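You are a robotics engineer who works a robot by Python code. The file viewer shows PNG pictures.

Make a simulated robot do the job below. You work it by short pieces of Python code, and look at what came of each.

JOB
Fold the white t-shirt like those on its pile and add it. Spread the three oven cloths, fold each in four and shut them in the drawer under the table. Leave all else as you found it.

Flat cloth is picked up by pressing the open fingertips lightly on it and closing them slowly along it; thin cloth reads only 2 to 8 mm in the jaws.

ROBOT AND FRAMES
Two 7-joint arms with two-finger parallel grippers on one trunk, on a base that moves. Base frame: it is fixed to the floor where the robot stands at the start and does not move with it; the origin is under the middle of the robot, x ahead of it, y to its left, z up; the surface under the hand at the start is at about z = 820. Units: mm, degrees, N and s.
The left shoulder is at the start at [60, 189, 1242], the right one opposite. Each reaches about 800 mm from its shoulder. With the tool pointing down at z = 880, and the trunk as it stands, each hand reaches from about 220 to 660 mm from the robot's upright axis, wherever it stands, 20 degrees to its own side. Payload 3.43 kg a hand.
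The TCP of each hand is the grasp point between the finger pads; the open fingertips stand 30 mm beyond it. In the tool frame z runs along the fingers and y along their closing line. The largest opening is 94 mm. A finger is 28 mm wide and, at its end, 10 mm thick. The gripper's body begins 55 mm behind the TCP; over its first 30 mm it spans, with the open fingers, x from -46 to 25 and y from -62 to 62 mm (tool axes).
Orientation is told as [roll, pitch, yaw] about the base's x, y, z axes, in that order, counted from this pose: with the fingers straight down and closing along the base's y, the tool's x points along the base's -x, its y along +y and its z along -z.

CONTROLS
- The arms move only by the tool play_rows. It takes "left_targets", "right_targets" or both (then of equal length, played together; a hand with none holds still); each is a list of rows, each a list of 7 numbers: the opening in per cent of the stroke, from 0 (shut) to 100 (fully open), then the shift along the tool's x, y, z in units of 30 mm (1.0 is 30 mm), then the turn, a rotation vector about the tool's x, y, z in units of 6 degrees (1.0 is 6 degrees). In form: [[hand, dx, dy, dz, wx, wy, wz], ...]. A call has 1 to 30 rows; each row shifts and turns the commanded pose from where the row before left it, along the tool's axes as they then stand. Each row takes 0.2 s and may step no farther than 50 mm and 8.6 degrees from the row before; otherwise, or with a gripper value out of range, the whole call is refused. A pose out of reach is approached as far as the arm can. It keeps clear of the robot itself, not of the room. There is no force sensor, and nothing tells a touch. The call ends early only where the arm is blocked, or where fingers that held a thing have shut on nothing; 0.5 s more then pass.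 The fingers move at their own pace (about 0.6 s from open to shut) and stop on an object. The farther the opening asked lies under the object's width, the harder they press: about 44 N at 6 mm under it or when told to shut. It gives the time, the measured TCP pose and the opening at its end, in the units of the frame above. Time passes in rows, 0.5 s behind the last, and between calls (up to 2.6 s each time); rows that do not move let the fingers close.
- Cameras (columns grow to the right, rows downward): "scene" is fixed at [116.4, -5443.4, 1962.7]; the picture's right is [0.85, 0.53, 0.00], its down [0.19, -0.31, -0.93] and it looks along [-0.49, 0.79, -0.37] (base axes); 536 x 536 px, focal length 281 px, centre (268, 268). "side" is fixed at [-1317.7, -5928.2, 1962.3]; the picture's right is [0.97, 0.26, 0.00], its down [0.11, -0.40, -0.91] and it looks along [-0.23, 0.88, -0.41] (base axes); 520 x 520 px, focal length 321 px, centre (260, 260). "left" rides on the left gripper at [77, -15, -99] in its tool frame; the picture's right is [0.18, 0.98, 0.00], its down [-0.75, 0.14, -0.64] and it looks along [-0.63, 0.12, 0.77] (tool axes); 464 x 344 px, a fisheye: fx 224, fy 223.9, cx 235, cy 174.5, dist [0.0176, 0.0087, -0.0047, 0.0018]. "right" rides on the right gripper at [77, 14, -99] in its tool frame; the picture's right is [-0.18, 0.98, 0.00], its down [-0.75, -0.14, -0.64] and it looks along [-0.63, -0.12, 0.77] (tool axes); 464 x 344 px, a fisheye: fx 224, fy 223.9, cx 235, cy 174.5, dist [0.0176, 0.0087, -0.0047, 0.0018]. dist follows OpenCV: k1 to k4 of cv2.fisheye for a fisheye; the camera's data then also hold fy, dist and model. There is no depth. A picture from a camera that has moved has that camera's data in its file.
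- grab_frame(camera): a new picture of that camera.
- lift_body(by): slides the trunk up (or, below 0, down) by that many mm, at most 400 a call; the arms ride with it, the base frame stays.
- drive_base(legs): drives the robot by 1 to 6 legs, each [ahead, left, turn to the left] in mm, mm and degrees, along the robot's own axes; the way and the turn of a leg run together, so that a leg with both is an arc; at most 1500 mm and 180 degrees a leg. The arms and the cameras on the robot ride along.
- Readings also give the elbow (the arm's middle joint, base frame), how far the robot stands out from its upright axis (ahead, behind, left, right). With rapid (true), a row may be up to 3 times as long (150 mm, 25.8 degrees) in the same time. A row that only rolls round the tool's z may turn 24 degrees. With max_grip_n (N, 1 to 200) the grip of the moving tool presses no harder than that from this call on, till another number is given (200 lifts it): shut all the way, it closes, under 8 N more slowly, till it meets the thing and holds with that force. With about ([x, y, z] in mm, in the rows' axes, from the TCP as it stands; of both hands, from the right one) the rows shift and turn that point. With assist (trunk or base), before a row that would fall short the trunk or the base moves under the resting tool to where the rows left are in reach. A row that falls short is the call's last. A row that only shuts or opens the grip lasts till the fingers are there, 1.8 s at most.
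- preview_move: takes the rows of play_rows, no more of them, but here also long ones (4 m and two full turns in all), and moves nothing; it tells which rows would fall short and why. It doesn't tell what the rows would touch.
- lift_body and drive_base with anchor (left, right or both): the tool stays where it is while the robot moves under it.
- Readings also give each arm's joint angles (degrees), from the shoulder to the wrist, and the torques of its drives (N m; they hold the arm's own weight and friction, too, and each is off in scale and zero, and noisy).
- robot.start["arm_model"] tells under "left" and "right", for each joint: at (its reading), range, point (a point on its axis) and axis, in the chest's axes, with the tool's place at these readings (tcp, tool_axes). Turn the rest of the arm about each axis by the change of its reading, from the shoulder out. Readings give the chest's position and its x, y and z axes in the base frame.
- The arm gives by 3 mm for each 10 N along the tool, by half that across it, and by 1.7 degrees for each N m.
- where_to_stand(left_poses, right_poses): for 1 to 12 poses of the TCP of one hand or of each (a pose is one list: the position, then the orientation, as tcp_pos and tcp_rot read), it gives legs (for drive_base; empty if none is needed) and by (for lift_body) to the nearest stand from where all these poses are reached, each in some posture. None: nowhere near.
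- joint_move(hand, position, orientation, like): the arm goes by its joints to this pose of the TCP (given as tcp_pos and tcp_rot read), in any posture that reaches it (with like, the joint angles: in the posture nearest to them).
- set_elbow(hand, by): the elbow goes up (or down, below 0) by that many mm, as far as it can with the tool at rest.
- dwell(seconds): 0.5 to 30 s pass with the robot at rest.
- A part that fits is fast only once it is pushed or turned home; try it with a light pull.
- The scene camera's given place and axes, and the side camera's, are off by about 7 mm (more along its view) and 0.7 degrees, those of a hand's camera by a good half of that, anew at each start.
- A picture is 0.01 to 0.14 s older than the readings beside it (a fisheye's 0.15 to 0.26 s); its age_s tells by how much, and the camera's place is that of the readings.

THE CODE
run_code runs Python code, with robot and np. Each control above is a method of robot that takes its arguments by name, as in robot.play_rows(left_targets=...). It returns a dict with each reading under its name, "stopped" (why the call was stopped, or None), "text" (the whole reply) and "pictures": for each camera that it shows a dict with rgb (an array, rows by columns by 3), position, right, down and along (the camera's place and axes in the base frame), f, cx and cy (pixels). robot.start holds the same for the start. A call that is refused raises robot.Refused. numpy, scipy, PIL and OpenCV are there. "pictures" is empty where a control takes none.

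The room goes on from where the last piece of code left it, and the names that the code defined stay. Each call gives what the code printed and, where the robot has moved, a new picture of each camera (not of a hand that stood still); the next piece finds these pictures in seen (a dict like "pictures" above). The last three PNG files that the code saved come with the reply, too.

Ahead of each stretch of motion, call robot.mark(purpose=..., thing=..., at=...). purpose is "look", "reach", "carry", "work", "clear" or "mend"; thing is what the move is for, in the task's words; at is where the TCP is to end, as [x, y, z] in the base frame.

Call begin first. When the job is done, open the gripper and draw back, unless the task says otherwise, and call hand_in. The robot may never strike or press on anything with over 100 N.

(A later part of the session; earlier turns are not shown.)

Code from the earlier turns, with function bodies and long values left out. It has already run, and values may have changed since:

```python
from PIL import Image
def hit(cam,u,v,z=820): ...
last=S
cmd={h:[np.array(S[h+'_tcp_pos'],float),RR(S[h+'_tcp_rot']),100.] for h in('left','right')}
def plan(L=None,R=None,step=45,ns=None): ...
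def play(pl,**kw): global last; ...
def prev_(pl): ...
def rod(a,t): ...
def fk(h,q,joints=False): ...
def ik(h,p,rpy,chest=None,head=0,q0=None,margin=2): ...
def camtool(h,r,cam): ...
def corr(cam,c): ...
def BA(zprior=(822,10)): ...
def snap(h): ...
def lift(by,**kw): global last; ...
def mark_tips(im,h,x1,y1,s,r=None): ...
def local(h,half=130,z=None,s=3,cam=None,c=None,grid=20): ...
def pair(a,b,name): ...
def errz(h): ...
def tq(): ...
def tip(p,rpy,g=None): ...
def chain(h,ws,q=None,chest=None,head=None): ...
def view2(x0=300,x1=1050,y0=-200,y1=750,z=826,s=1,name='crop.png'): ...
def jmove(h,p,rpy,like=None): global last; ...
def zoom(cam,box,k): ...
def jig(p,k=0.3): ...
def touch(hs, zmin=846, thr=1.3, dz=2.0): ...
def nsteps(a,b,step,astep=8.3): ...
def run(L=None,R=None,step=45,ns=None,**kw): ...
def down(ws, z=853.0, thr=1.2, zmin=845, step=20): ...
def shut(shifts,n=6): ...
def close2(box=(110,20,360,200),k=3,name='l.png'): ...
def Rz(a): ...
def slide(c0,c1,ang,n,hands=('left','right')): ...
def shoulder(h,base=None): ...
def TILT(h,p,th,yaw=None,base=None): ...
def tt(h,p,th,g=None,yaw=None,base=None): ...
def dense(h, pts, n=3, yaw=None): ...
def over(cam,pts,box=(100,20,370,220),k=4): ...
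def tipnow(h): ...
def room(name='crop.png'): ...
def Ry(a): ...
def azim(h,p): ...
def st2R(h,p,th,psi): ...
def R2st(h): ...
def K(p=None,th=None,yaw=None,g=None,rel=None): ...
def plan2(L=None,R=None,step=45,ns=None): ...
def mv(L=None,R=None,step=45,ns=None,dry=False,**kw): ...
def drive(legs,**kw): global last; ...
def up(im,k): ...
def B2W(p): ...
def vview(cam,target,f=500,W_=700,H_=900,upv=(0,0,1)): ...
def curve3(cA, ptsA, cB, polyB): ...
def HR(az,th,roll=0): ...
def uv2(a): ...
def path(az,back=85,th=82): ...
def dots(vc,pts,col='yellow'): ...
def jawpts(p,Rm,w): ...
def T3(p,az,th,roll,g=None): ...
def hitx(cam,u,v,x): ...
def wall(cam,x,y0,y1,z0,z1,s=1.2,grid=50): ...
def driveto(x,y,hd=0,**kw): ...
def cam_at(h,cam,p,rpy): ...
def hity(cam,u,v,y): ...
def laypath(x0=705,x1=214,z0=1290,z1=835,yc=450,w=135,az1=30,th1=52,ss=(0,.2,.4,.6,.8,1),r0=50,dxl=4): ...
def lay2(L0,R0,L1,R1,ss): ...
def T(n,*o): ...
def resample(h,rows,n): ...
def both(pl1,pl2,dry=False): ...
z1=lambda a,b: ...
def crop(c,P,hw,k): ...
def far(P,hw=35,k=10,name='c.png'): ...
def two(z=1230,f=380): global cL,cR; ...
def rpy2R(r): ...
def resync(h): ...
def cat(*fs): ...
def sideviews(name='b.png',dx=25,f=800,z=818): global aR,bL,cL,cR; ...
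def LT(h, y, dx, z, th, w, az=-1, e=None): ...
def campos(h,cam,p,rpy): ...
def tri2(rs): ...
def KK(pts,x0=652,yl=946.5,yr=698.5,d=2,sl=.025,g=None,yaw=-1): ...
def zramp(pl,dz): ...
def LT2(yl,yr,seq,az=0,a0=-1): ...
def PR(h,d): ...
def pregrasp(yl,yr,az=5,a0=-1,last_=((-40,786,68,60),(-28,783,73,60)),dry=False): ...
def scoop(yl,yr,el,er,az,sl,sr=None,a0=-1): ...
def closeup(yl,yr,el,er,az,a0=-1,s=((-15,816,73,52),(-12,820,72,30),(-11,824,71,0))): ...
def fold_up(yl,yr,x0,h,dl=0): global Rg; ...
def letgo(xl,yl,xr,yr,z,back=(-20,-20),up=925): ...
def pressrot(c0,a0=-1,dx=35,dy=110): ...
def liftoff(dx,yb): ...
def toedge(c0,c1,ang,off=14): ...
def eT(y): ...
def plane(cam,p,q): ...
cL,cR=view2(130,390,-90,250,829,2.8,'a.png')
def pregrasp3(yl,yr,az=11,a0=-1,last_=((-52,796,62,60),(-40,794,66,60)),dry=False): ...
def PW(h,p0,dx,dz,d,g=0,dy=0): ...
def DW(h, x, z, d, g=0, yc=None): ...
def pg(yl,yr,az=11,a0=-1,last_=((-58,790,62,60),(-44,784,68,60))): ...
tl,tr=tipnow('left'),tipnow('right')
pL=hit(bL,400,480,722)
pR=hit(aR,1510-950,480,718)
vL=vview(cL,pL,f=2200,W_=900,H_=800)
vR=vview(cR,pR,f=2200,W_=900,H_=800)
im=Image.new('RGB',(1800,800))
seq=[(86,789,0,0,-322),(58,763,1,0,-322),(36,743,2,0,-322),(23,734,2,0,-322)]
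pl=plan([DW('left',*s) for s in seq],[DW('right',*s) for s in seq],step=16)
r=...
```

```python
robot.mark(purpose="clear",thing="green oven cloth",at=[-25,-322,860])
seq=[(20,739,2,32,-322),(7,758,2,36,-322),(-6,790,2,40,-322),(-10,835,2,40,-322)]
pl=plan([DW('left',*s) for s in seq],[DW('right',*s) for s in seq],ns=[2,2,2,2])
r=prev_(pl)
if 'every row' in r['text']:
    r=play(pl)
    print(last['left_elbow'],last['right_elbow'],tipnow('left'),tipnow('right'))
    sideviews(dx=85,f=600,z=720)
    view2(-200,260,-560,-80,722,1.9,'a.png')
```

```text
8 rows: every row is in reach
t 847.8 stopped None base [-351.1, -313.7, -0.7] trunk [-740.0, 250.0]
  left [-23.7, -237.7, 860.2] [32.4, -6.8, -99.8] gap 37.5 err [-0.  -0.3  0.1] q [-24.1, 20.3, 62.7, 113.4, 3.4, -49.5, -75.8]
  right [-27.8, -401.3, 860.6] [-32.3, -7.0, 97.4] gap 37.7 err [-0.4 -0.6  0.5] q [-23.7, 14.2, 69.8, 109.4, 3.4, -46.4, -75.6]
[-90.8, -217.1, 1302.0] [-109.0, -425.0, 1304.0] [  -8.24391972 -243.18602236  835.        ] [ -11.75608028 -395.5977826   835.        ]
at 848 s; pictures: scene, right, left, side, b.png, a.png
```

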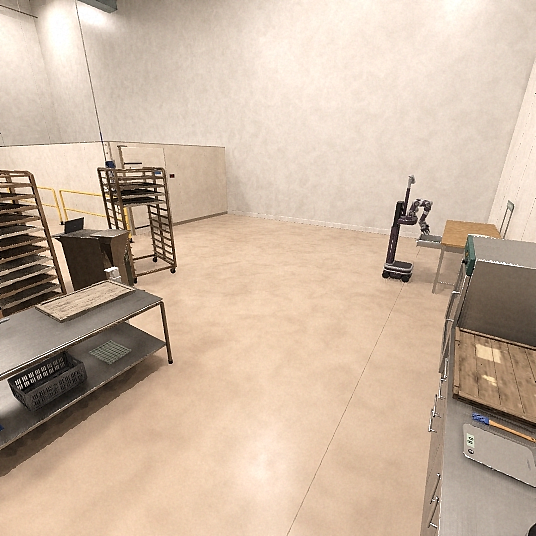

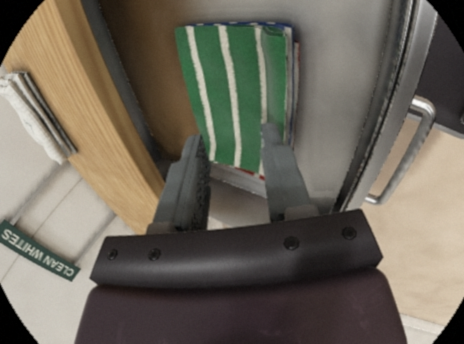

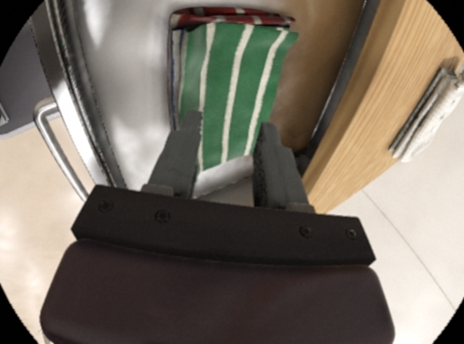

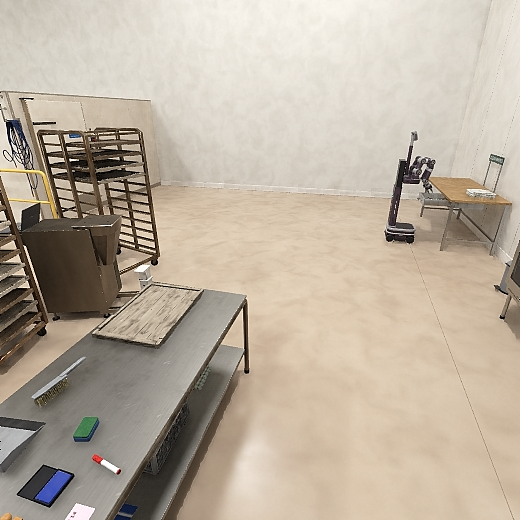

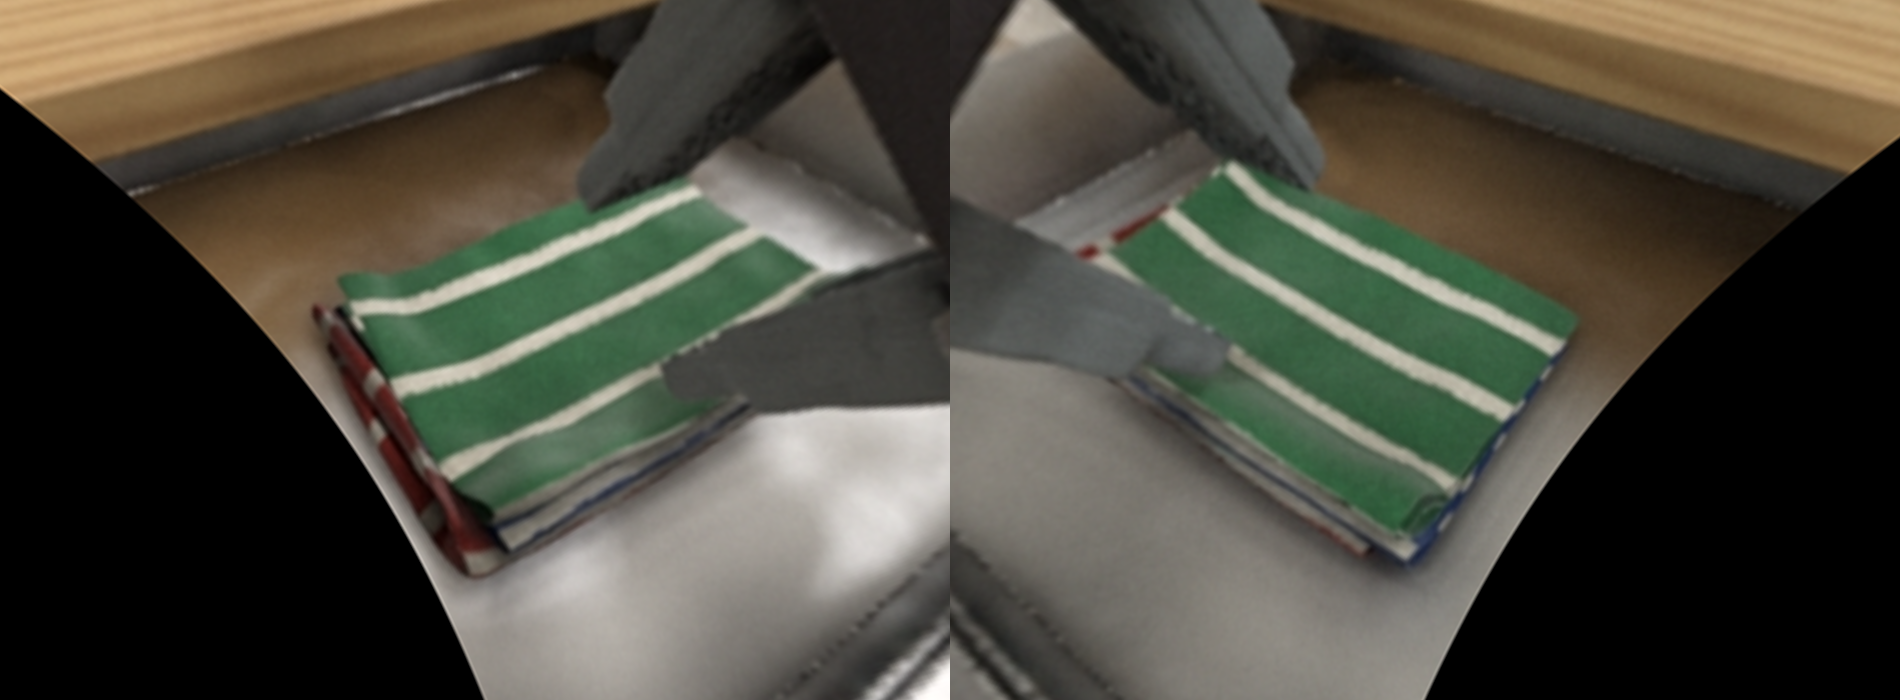

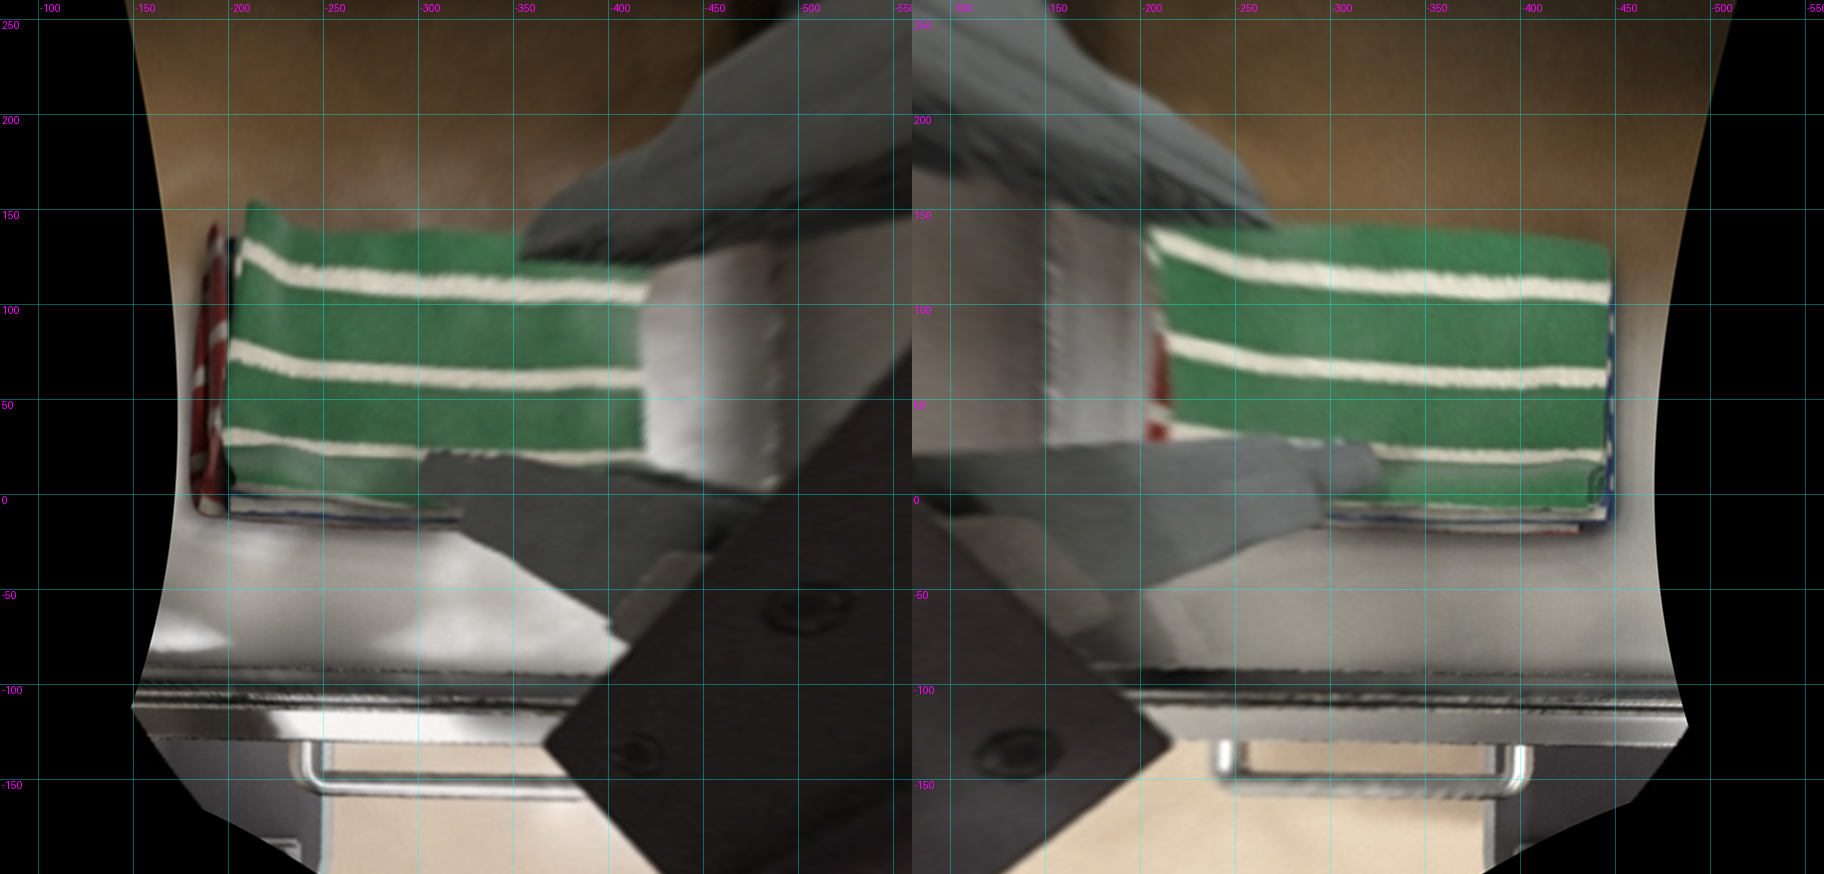

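```python
T('green far-left',(bL,352,305),(aR,1228-950,168));T('green stripe3 right',(bL,822,272),(aR,1455-950,484))
robot.mark(purpose="reach",thing="drawer",at=[-168,-350,722])
r=driveto(-482,-314,-1)
print(tipnow('left'),tipnow('right'))
Rh=HR(-1,56,90);zt=Rh[:,2];Gd=np.array([-143,-350,705.5])
tl=tipnow('left')
pl=plan([T3((tl[0]-10,-215,865),-10,32,-90,60),T3((tl[0]-15,-185,890),-8,32,-90,80),T3((tl[0]-15,-170,900),-7,32,-90,100)],
        [T3((-178,-380,815),6,40,90,40),T3((-196,-358,765),1,51,90,40),tip(Gd-48*zt,Rh,40)],step=[30,30,20])
r=prev_(pl)
if 'every row' in r['text']:
    r=play(pl);print(last['left_elbow'],last['right_elbow'])
    cR=snap('right');cL=snap('left')
    vR=vview(cR,(-156,-340,713),f=900,W_=950,H_=700);vL=vview(cL,(-156,-320,713),f=900,W_=950,H_=700)
    im=Image.new('RGB',(1900,700));im.paste(Image.fromarray(vL['rgb']),(0,0));im.paste(Image.fromarray(vR['rgb']),(950,0));im.save('b.png')
```

```text
green far-left [ 133. -209.  721.] [0.1 0.1]
green stripe3 right [  28. -439.  707.] [0.8 0.8]
t 849.3 stopped None base [-481.5, -311.8, -1.5] trunk [-740.0, 250.0]
  left [-155.0, -239.0, 859.8] [32.4, -6.8, -100.2] gap 37.5 err [0. 0. 0.] q [-24.1, 20.3, 62.7, 113.5, 3.4, -49.6, -75.8]
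  right [-160.2, -403.0, 859.8] [-32.2, -7.1, 96.9] gap 37.7 err [0. 0. 0.] q [-23.7, 14.2, 69.8, 109.3, 3.4, -46.4, -75.6]
[-139.71035294 -244.79835598  834.64834477] [-144.70645091 -397.96446156  834.60886487]
7 rows: right hand would fall short: row 1, 2, 3, 4, 5, 6, 7 (row 1: the arm would meet the robot's body; short by 10.0 mm and 2.0 degrees; the last pose is in reach with the trunk moved by -300.0 mm; with assist the robot looks for a place from which the rows are in reach)
at 849 s; pictures: scene, right, left, side
```

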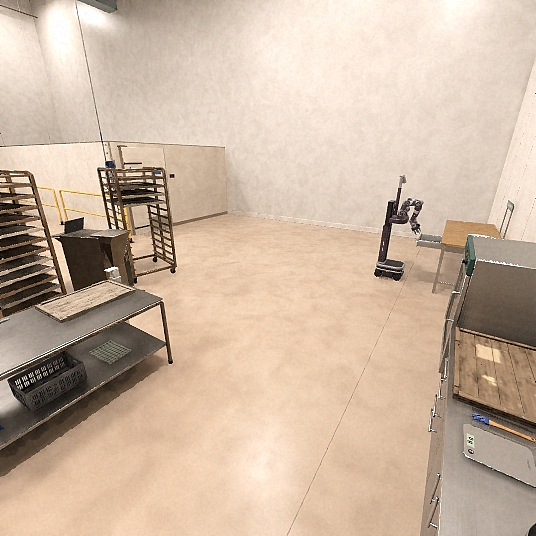

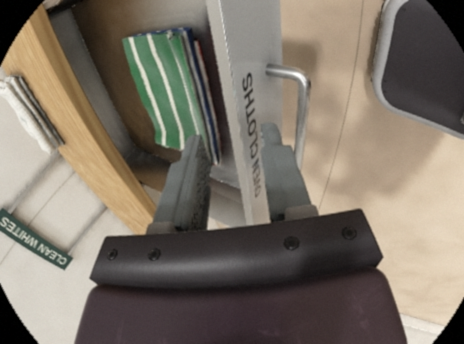

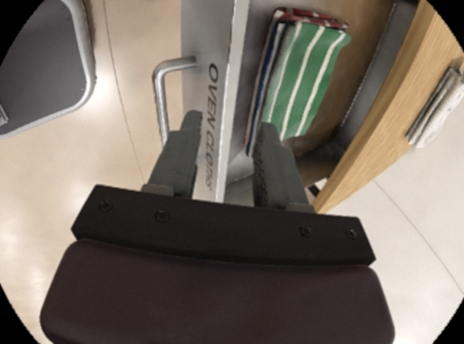

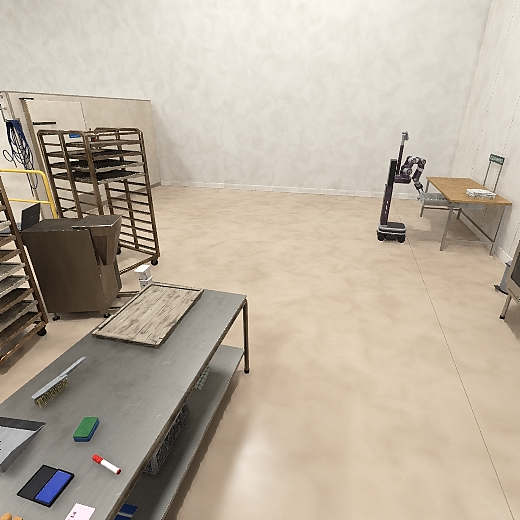

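```python
cR=snap('right');cL=snap('left')
view2(-230,-60,-460,-190,716,3.3,'a.png')
Bar=np.array([-157,-352,714.])
def HG(b,th,g,back=0):
    Rm=HR(-1,th,90);return tip(b+Rm[:,2]*(17-back),Rm,g)
tl=tipnow('left')
Lw=[T3((tl[0]+0,-215,860),-10,30,-90,60),T3((tl[0]+0,-185,885),-8,28,-90,80),T3((tl[0]+0,-170,900),-7,26,-90,100)]
Rw=[T3((-160,-375,795),3,28,90,36),HG(Bar,26,34,48),HG(Bar,26,34,24)]
pl=plan(Lw,Rw,step=[30,25,16]);r=prev_(pl)
pl2=cat(lambda:plan(Lw,Rw,step=[30,25,16]),lambda:plan(R=[HG(Bar,26,34),HG(Bar+[165,-1,0],36,10),HG(Bar+[330,-2,0],46,10)],step=40))
r=prev_({'right':pl2['right']})
```

```text
7 rows: every row is in reach
18 rows: every row is in reach
at 849 s; pictures: scene, side, a.png
```

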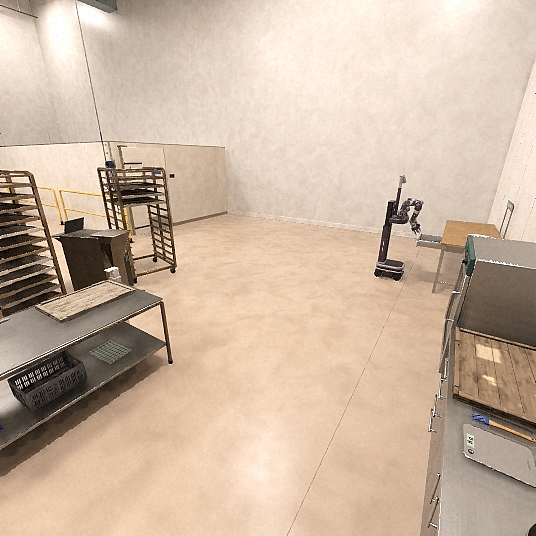

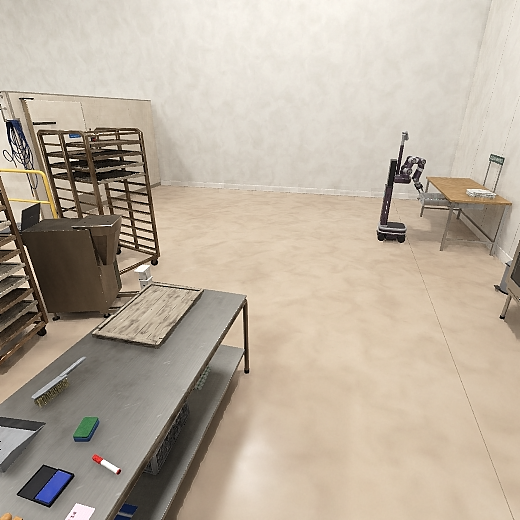

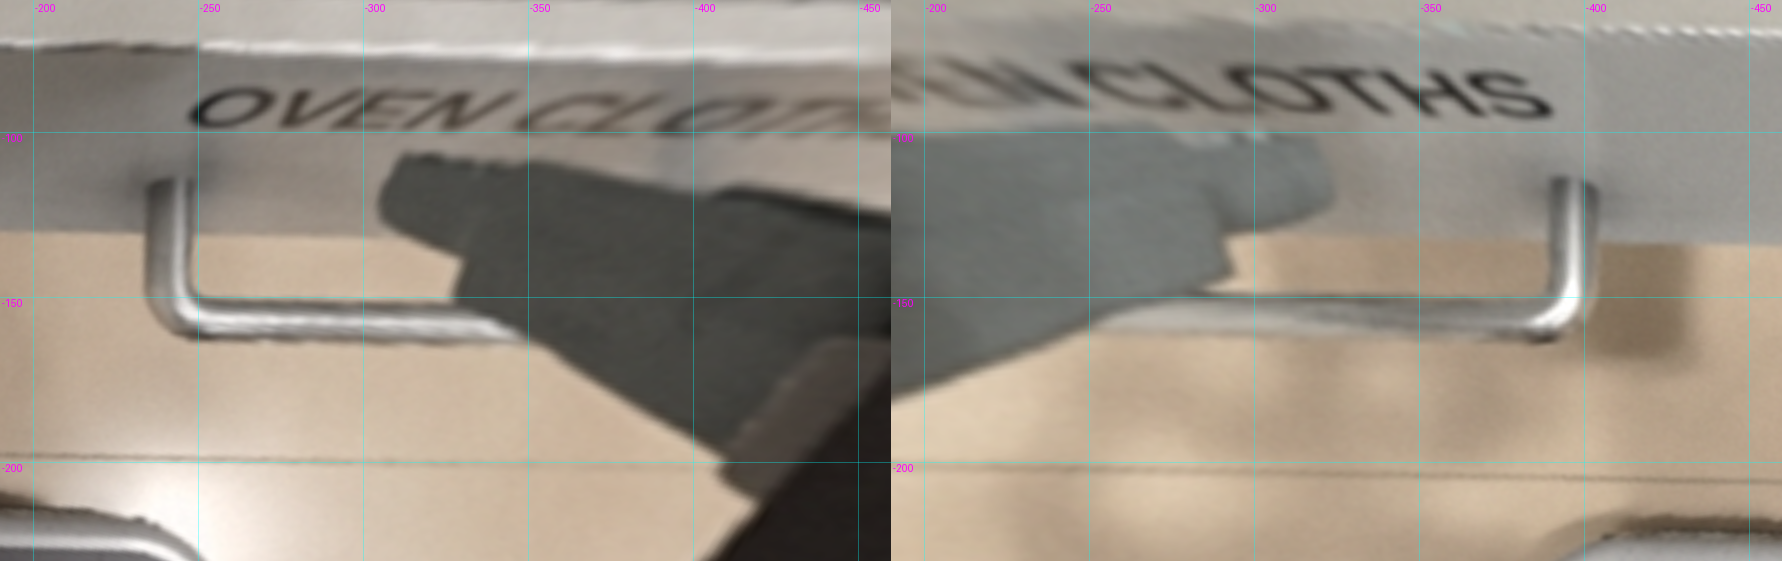

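```python
robot.mark(purpose="reach",thing="drawer",at=[-163,-352,726])
Bar=np.array([-158,-352,714.5])
Rw=[T3((-161,-375,797),3,28,90,36),HG(Bar,26,34,48),HG(Bar,26,34,24)]
pl=plan(Lw,Rw,step=[30,25,16]);r=prev_(pl)
if 'every row' in r['text']:
    r=play(pl);print(last['left_elbow'],last['right_elbow'])
    cR=snap('right');cL=snap('left')
    vR=vview(cR,Bar,f=1000,W_=950,H_=700);vL=vview(cL,Bar,f=1300,W_=950,H_=700)
    im=Image.new('RGB',(1900,700));im.paste(Image.fromarray(vL['rgb']),(0,0));im.paste(Image.fromarray(vR['rgb']),(950,0));im.save('b.png')
```

```text
7 rows: every row is in reach
t 852.0 stopped None base [-481.6, -311.8, -1.5] trunk [-740.0, 250.0]
  left [-154.4, -168.8, 927.1] [25.9, 0.0, -97.1] gap 94.0 err [-1.6 -0.4  0.1] q [-9.5, 6.3, 50.2, 128.8, 3.2, -31.2, -89.4]
  right [-175.6, -352.2, 748.1] [-26.0, 0.1, 88.8] gap 31.7 err [-1.4 -0.5  0.3] q [-44.6, 42.5, 65.0, 85.2, 31.5, -36.2, -75.0]
[-253.8, -157.0, 1385.2] [-248.0, -332.0, 1204.0]
at 852 s; pictures: scene, right, left, side, b.png
```

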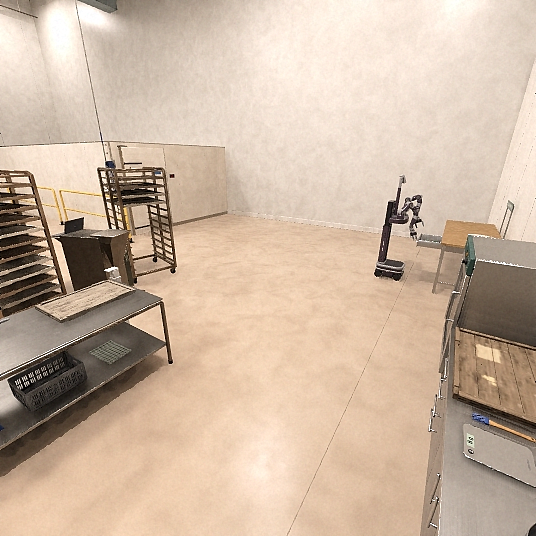

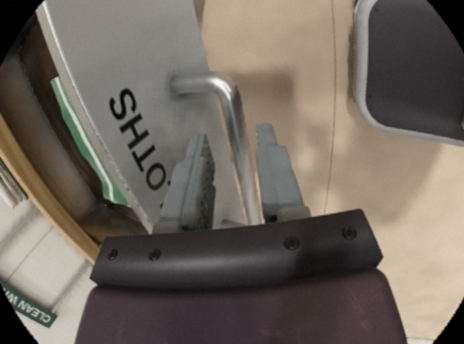

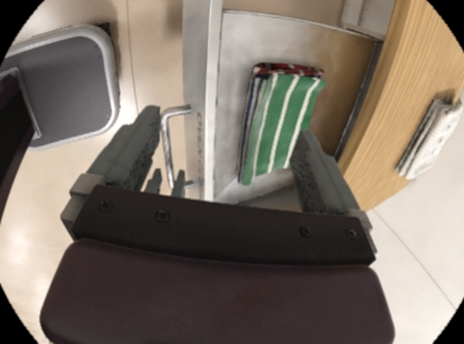

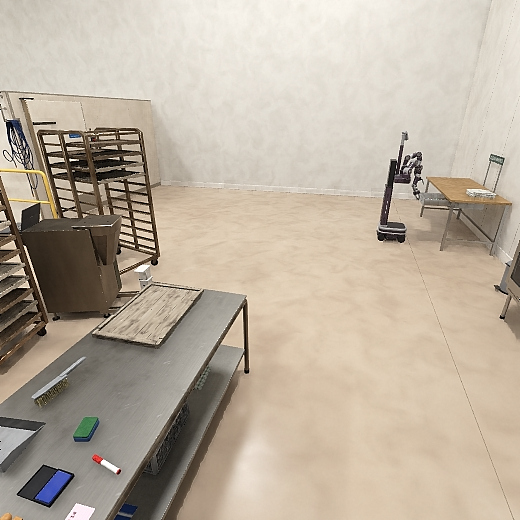

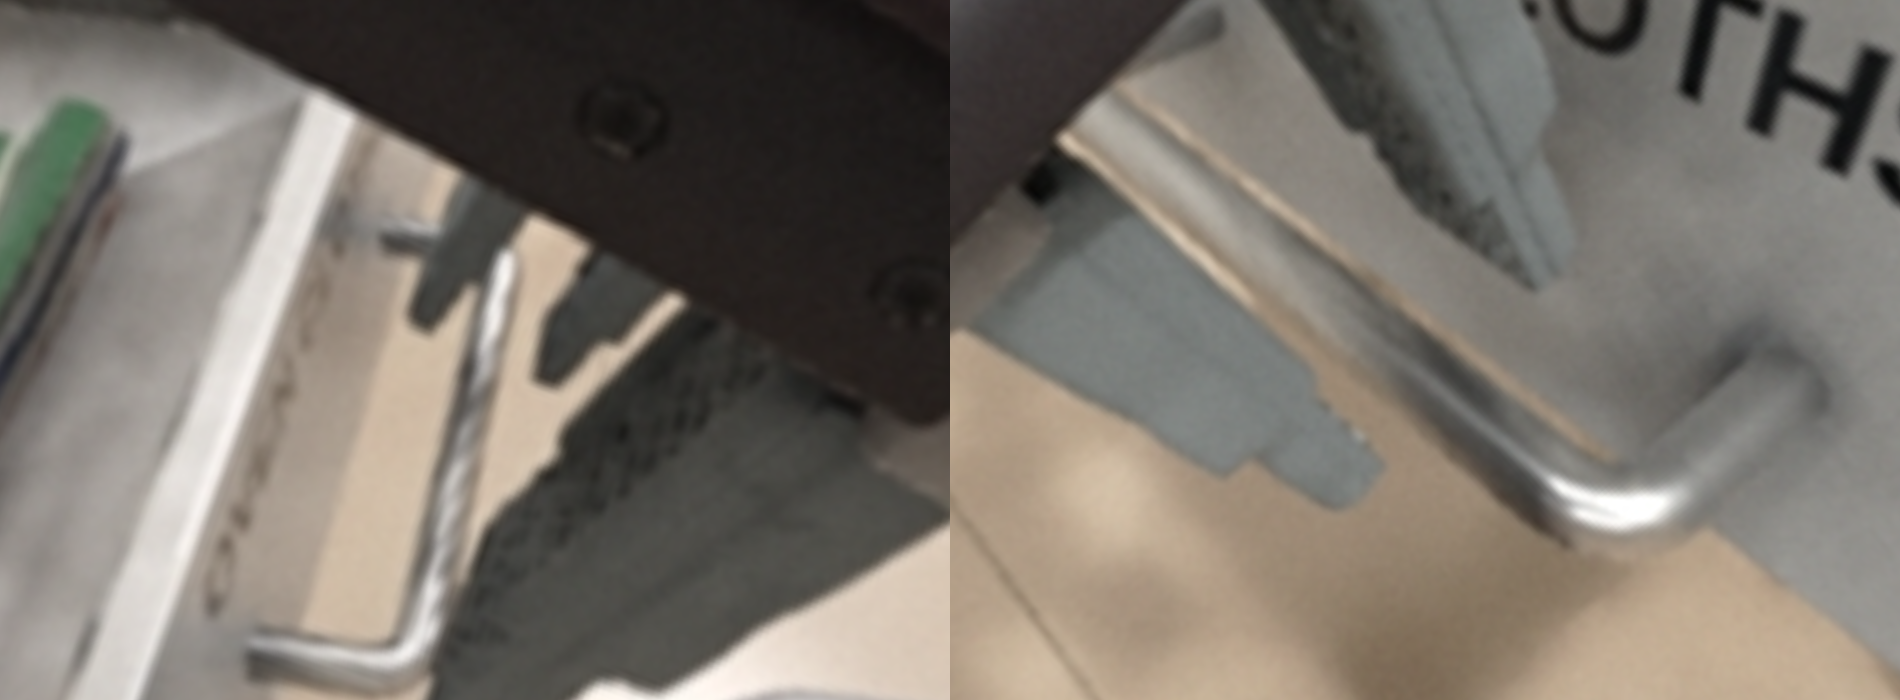

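```python
pl=plan(R=[HG(Bar,26,34),HG(Bar,26,0)],ns=[2,1],step=14)
r=play(pl,max_grip_n=15)
print(last['right_finger_gap'],last['right_joint torques'])
if not r['stopped'] and 7<last['right_finger_gap']<18:
    robot.mark(purpose="work",thing="drawer",at=[161,-354,724])
    pl=plan(R=[HG(Bar+[12,0,0],27,0),HG(Bar+[165,-1.2,0.5],36,0),HG(Bar+[295,-2.2,1],45,0),HG(Bar+[316,-2.3,1],46,0)],step=[12,26,26,11])
    r=prev_(pl)
    if 'every row' in r['text']:
        r=play(pl);print(last['right_finger_gap'],last['right_joint torques'],last['right_elbow'])
        cR=snap('right');cL=snap('left')
        vR=vview(cR,Bar+[340,0,20],f=600,W_=950,H_=700);vL=vview(cL,(210,-250,740),f=900,W_=950,H_=700)
        im=Image.new('RGB',(1900,700));im.paste(Image.fromarray(vL['rgb']),(0,0));im.paste(Image.fromarray(vR['rgb']),(950,0));im.save('b.png')
```

```text
t 854.9 stopped None base [-481.6, -311.8, -1.5] trunk [-740.0, 250.0]
  left [-154.7, -168.8, 927.5] [25.9, 0.0, -97.1] gap 94.0 err [-1.9 -0.4  0.5] q [-9.5, 6.2, 50.1, 128.9, 3.1, -31.2, -89.4]
  right [-166.2, -352.7, 726.2] [-26.2, 0.2, 89.1] gap 13.9 err [-2.5 -0.8  0. ] q [-42.8, 48.1, 64.1, 80.2, 30.4, -36.2, -76.1]
13.9 [0.34, -12.19, -6.76, -2.02, 0.08, -1.08, 0.0]
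14 rows: every row is in reach
t 858.0 stopped None base [-481.6, -311.8, -1.5] trunk [-740.0, 250.0]
  left [-153.7, -169.4, 927.2] [25.9, 0.0, -97.1] gap 94.0 err [-0.9 -1.   0.2] q [-9.5, 6.1, 50.2, 129.1, 3.2, -31.3, -89.4]
  right [145.9, -356.3, 722.7] [-45.7, 0.3, 88.9] gap 13.9 err [-2.8 -2.2 -1.8] q [-20.7, 86.6, 22.6, 43.7, 42.3, -22.2, -115.7]
13.9 [-1.46, -20.14, -12.48, -7.87, -0.62, -1.13, 0.04] [-147.8, -404.1, 1092.2]
at 858 s; pictures: scene, right, side, b.png
```

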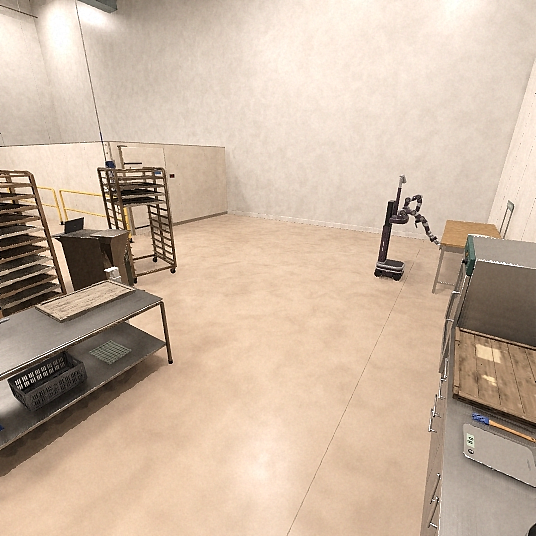

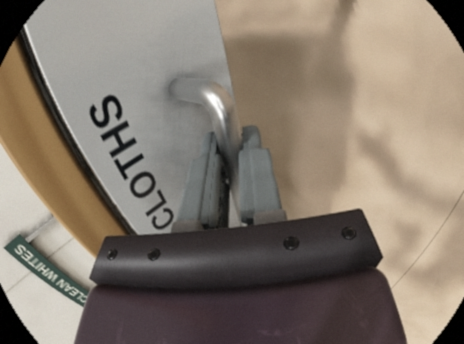

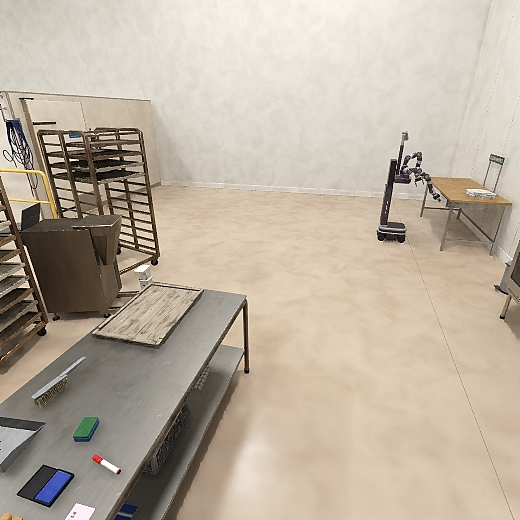

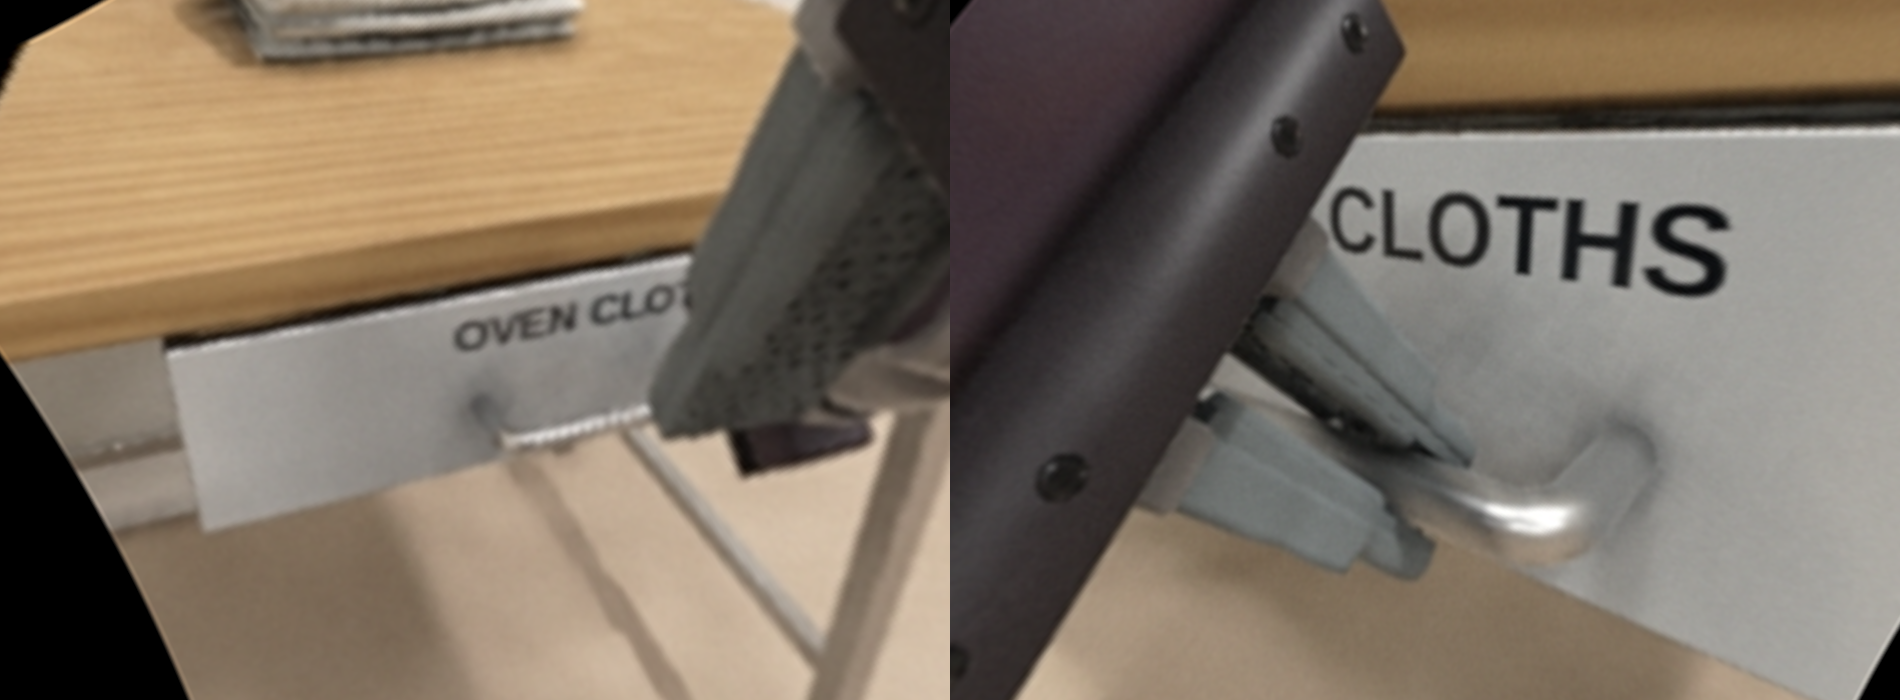

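```python
pl=plan(R=[HG(Bar+[330,-2.4,1],47,0)],step=6)
r=prev_(pl)
if 'every row' in r['text']:
    r=play(pl);print(last['right_finger_gap'],last['right_joint torques'],last['right_elbow'])
    cR=snap('right');cL2=snap('left')
    vR=vview(cR,Bar+[354,0,20],f=600,W_=950,H_=700);vL2=vview(cL2,(210,-250,740),f=900,W_=950,H_=700)
    im=Image.new('RGB',(1900,700));im.paste(Image.fromarray(vL2['rgb']),(0,0));im.paste(Image.fromarray(vR['rgb']),(950,0));im.save('b.png')
```

```text
3 rows: every row is in reach
t 859.0 stopped None base [-481.6, -311.8, -1.5] trunk [-740.0, 250.0]
  left [-154.2, -169.3, 927.5] [25.9, 0.0, -97.1] gap 94.0 err [-1.4 -0.9  0.5] q [-9.5, 6.1, 50.2, 129.0, 3.2, -31.3, -89.4]
  right [158.8, -356.4, 722.6] [-46.3, 0.4, 88.8] gap 13.9 err [-3.7 -2.2 -1.8] q [-20.3, 90.6, 18.0, 41.7, 45.6, -20.7, -119.8]
13.9 [-0.94, -22.29, -12.86, -8.37, -0.69, -1.42, 0.07] [-145.9, -405.9, 1083.1]
at 859 s; pictures: scene, right, side, b.png
```

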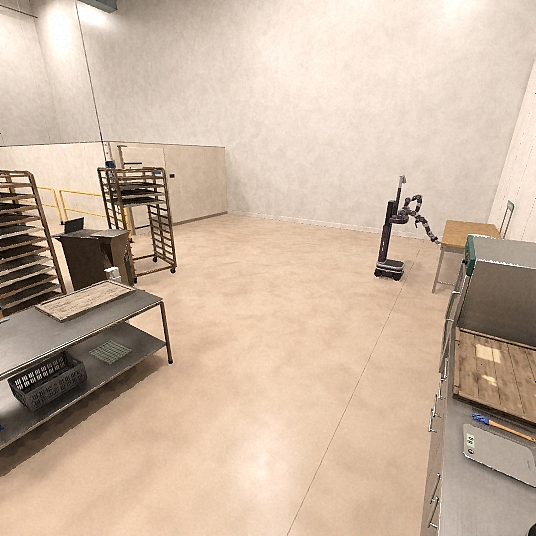

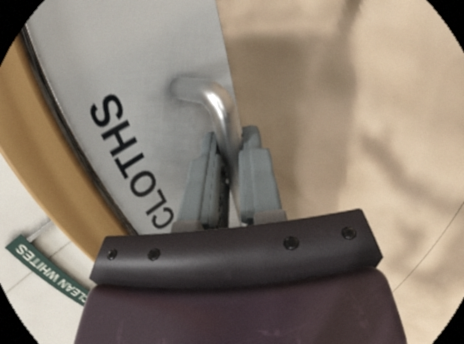

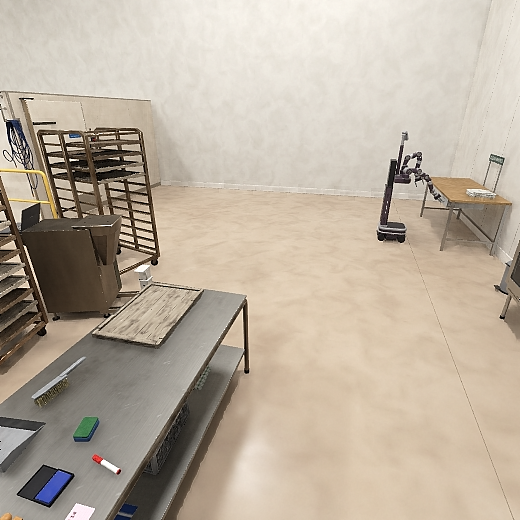

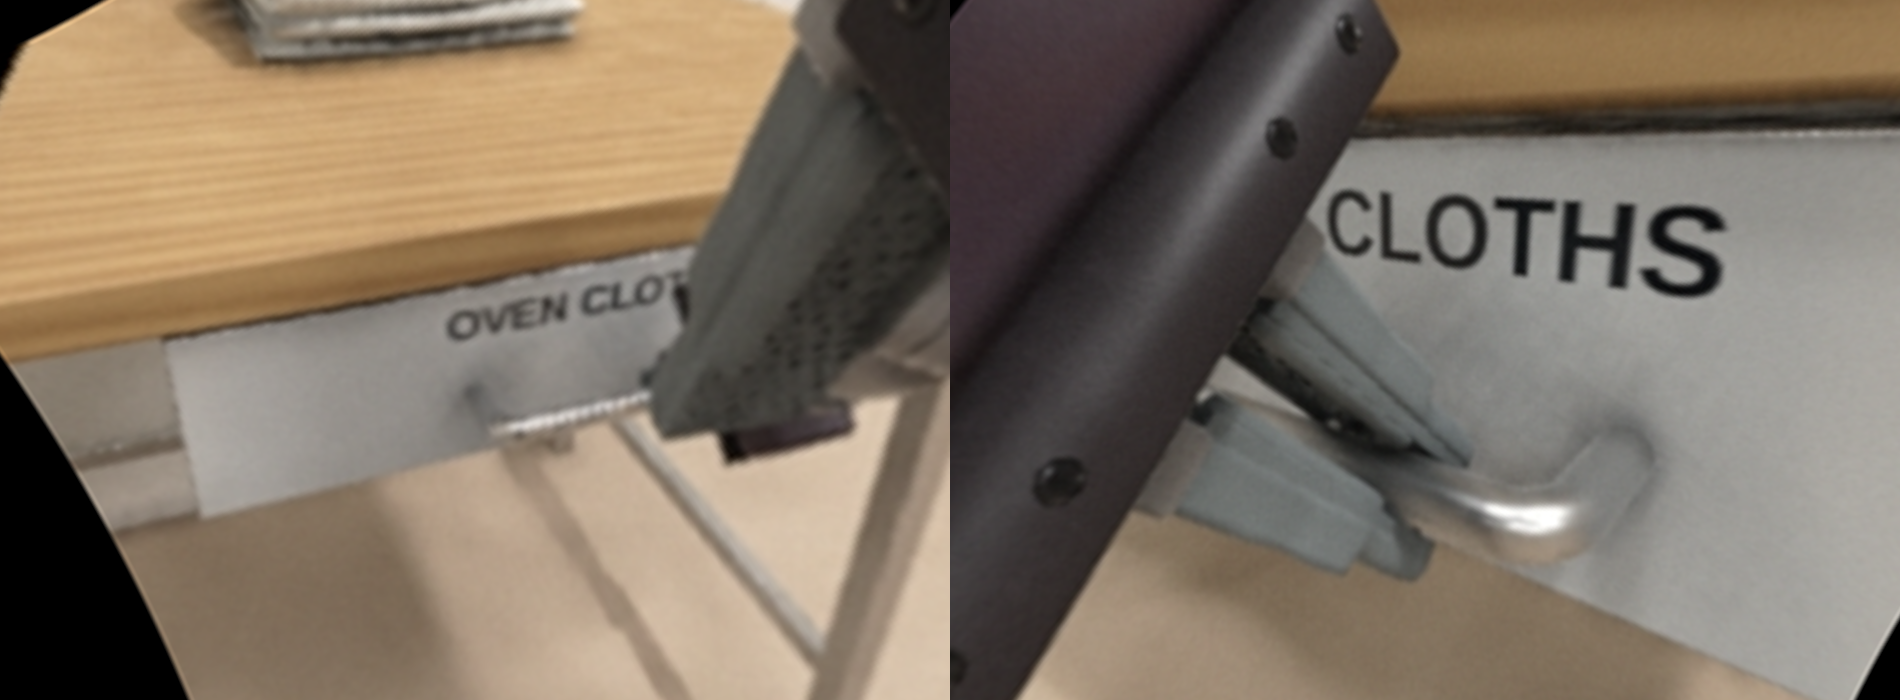

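```python
pl=plan(R=[HG(Bar+[335,-2.4,1],47,0)],step=3)
r=prev_(pl)
if 'every row' in r['text']:
    r=play(pl);print(last['right_finger_gap'],last['right_joint torques'],last['right_elbow'])
    cL3=snap('left')
    ims=[vview(c_,(212,-170,735),f=2400,W_=620,H_=620)['rgb'] for c_ in (cL,cL2,cL3)]
    Image.fromarray(np.hstack(ims)).save('b.png')
    import cv2
    gs=[cv2.cvtColor(vview(c_,(212,-270,752),f=2400,W_=620,H_=620)['rgb'],cv2.COLOR_RGB2GRAY).astype(np.float32) for c_ in (cL,cL2,cL3)]
    tpl=gs[1][240:380,200:420]
    for g_ in gs:
        m_=cv2.matchTemplate(g_,tpl,cv2.TM_CCOEFF_NORMED);print(cv2.minMaxLoc(m_)[1::2])
```

```text
2 rows: every row is in reach
t 859.8 stopped None base [-481.7, -311.8, -1.5] trunk [-740.0, 250.0]
  left [-155.0, -169.4, 927.5] [25.9, 0.0, -97.1] gap 94.0 err [-2.2 -1.   0.5] q [-9.4, 6.3, 50.1, 128.9, 3.1, -31.2, -89.4]
  right [159.2, -356.2, 722.4] [-46.4, 0.4, 88.8] gap 13.8 err [-8.3 -2.  -2. ] q [-20.2, 91.5, 16.9, 41.4, 46.4, -20.4, -120.7]
13.8 [-0.32, -23.28, -15.8, -10.19, -0.78, -2.18, -0.06] [-146.1, -406.1, 1081.0]
(0.9769591689109802, (223, 267))
(0.9999968409538269, (200, 240))
(0.9938395619392395, (199, 237))
at 860 s; pictures: scene, side, b.png
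```

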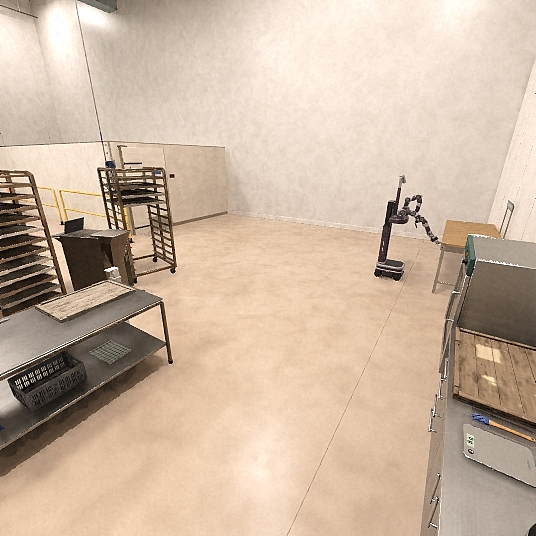

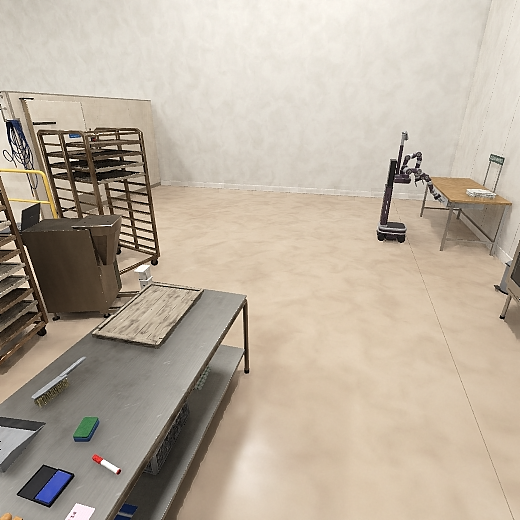

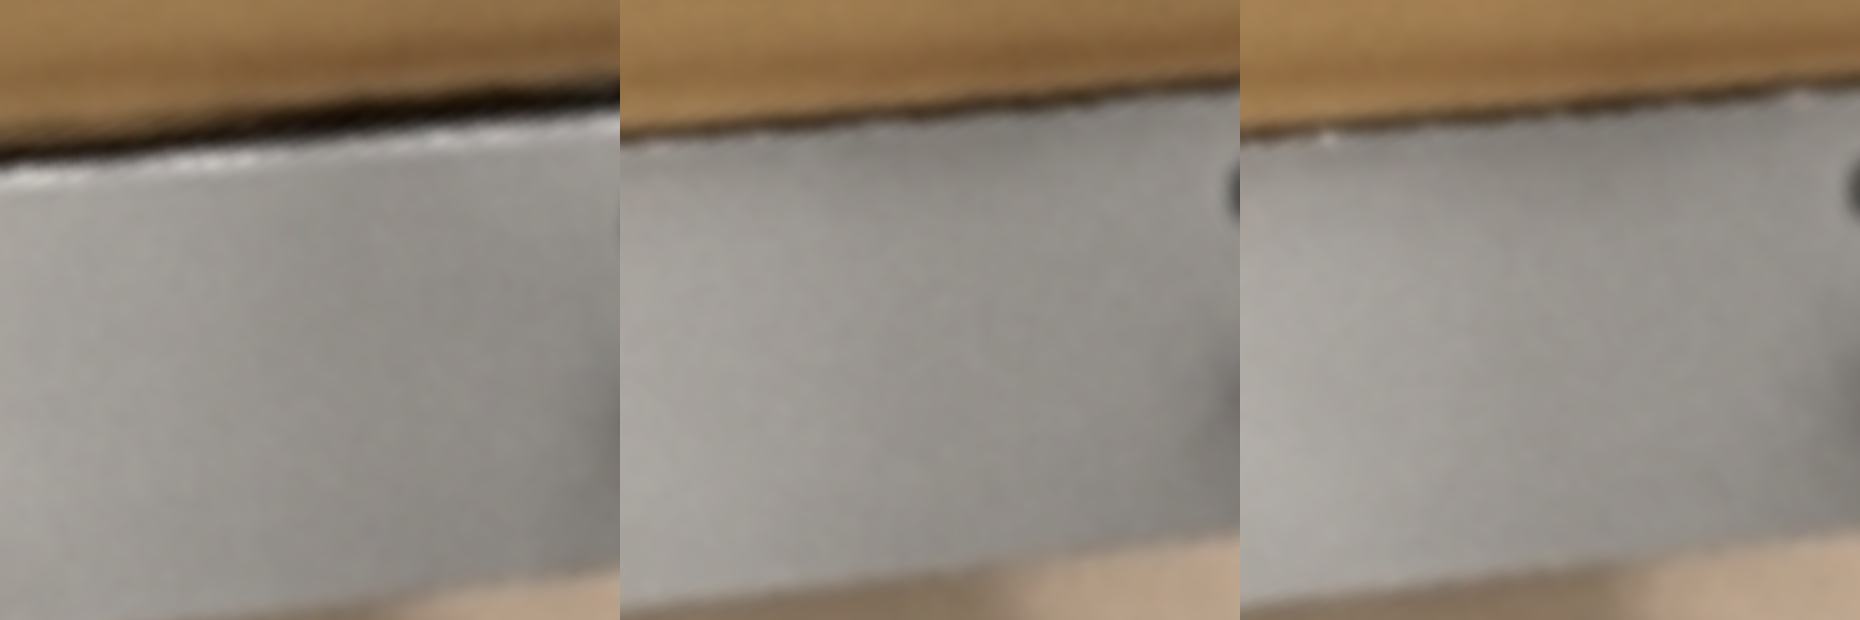

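```python
robot.mark(purpose="clear",thing="drawer",at=[-100,-450,900])
B2=Bar+[328,-3.5,0]
pl=plan(R=[HG(B2,47,40),HG(B2,47,40,30),HG(B2,46,44,70),T3((30,-400,820),2,38,90,80),T3((-90,-450,880),5,28,90,100)],ns=[3,2,2,None,None],step=[16,16,25,40,40])
r=prev_(pl)
if 'every row' in r['text']:
    r=play(pl,max_grip_n=200);print(last['right_elbow'])
    cR=snap('right');cL=snap('left')
    vL=vview(cL,(210,-250,740),f=900,W_=950,H_=700);vR=vview(cR,(210,-340,760),f=700,W_=950,H_=700)
    im=Image.new('RGB',(1900,700));im.paste(Image.fromarray(vL['rgb']),(0,0));im.paste(Image.fromarray(vR['rgb']),(950,0));im.save('b.png')
    g_=cv2.cvtColor(vview(cL,(212,-270,752),f=2400,W_=620,H_=620)['rgb'],cv2.COLOR_RGB2GRAY).astype(np.float32)
    print(cv2.minMaxLoc(cv2.matchTemplate(g_,tpl,cv2.TM_CCOEFF_NORMED))[1::2])
    vL=vview(cL,(690,-345,850),f=1700,W_=950,H_=600);vR=vview(cR,(690,-345,850),f=1700,W_=950,H_=600)
    im=Image.new('RGB',(1900,600));im.paste(Image.fromarray(vL['rgb']),(0,0));im.paste(Image.fromarray(vR['rgb']),(950,0));im.save('a.png')
    far((400,100,800),45,10)
```

```text
15 rows: every row is in reach
t 863.3 stopped None base [-481.6, -311.8, -1.5] trunk [-740.0, 250.0]
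  left [-154.7, -169.5, 927.4] [25.9, 0.0, -97.1] gap 94.0 err [-1.9 -1.1  0.4] q [-9.4, 5.6, 51.6, 127.9, 3.1, -31.0, -89.4]
  right [-106.5, -451.5, 906.5] [-28.4, -0.1, 95.0] gap 94.0 err [-2.5 -0.3  0. ] q [-11.9, 7.1, 60.6, 109.4, 6.0, -25.5, -90.4]
[-252.1, -469.0, 1355.9]
(0.9898172616958618, (200, 236))
at 863 s; pictures: scene, right, side, b.png, a.png, c.png
```

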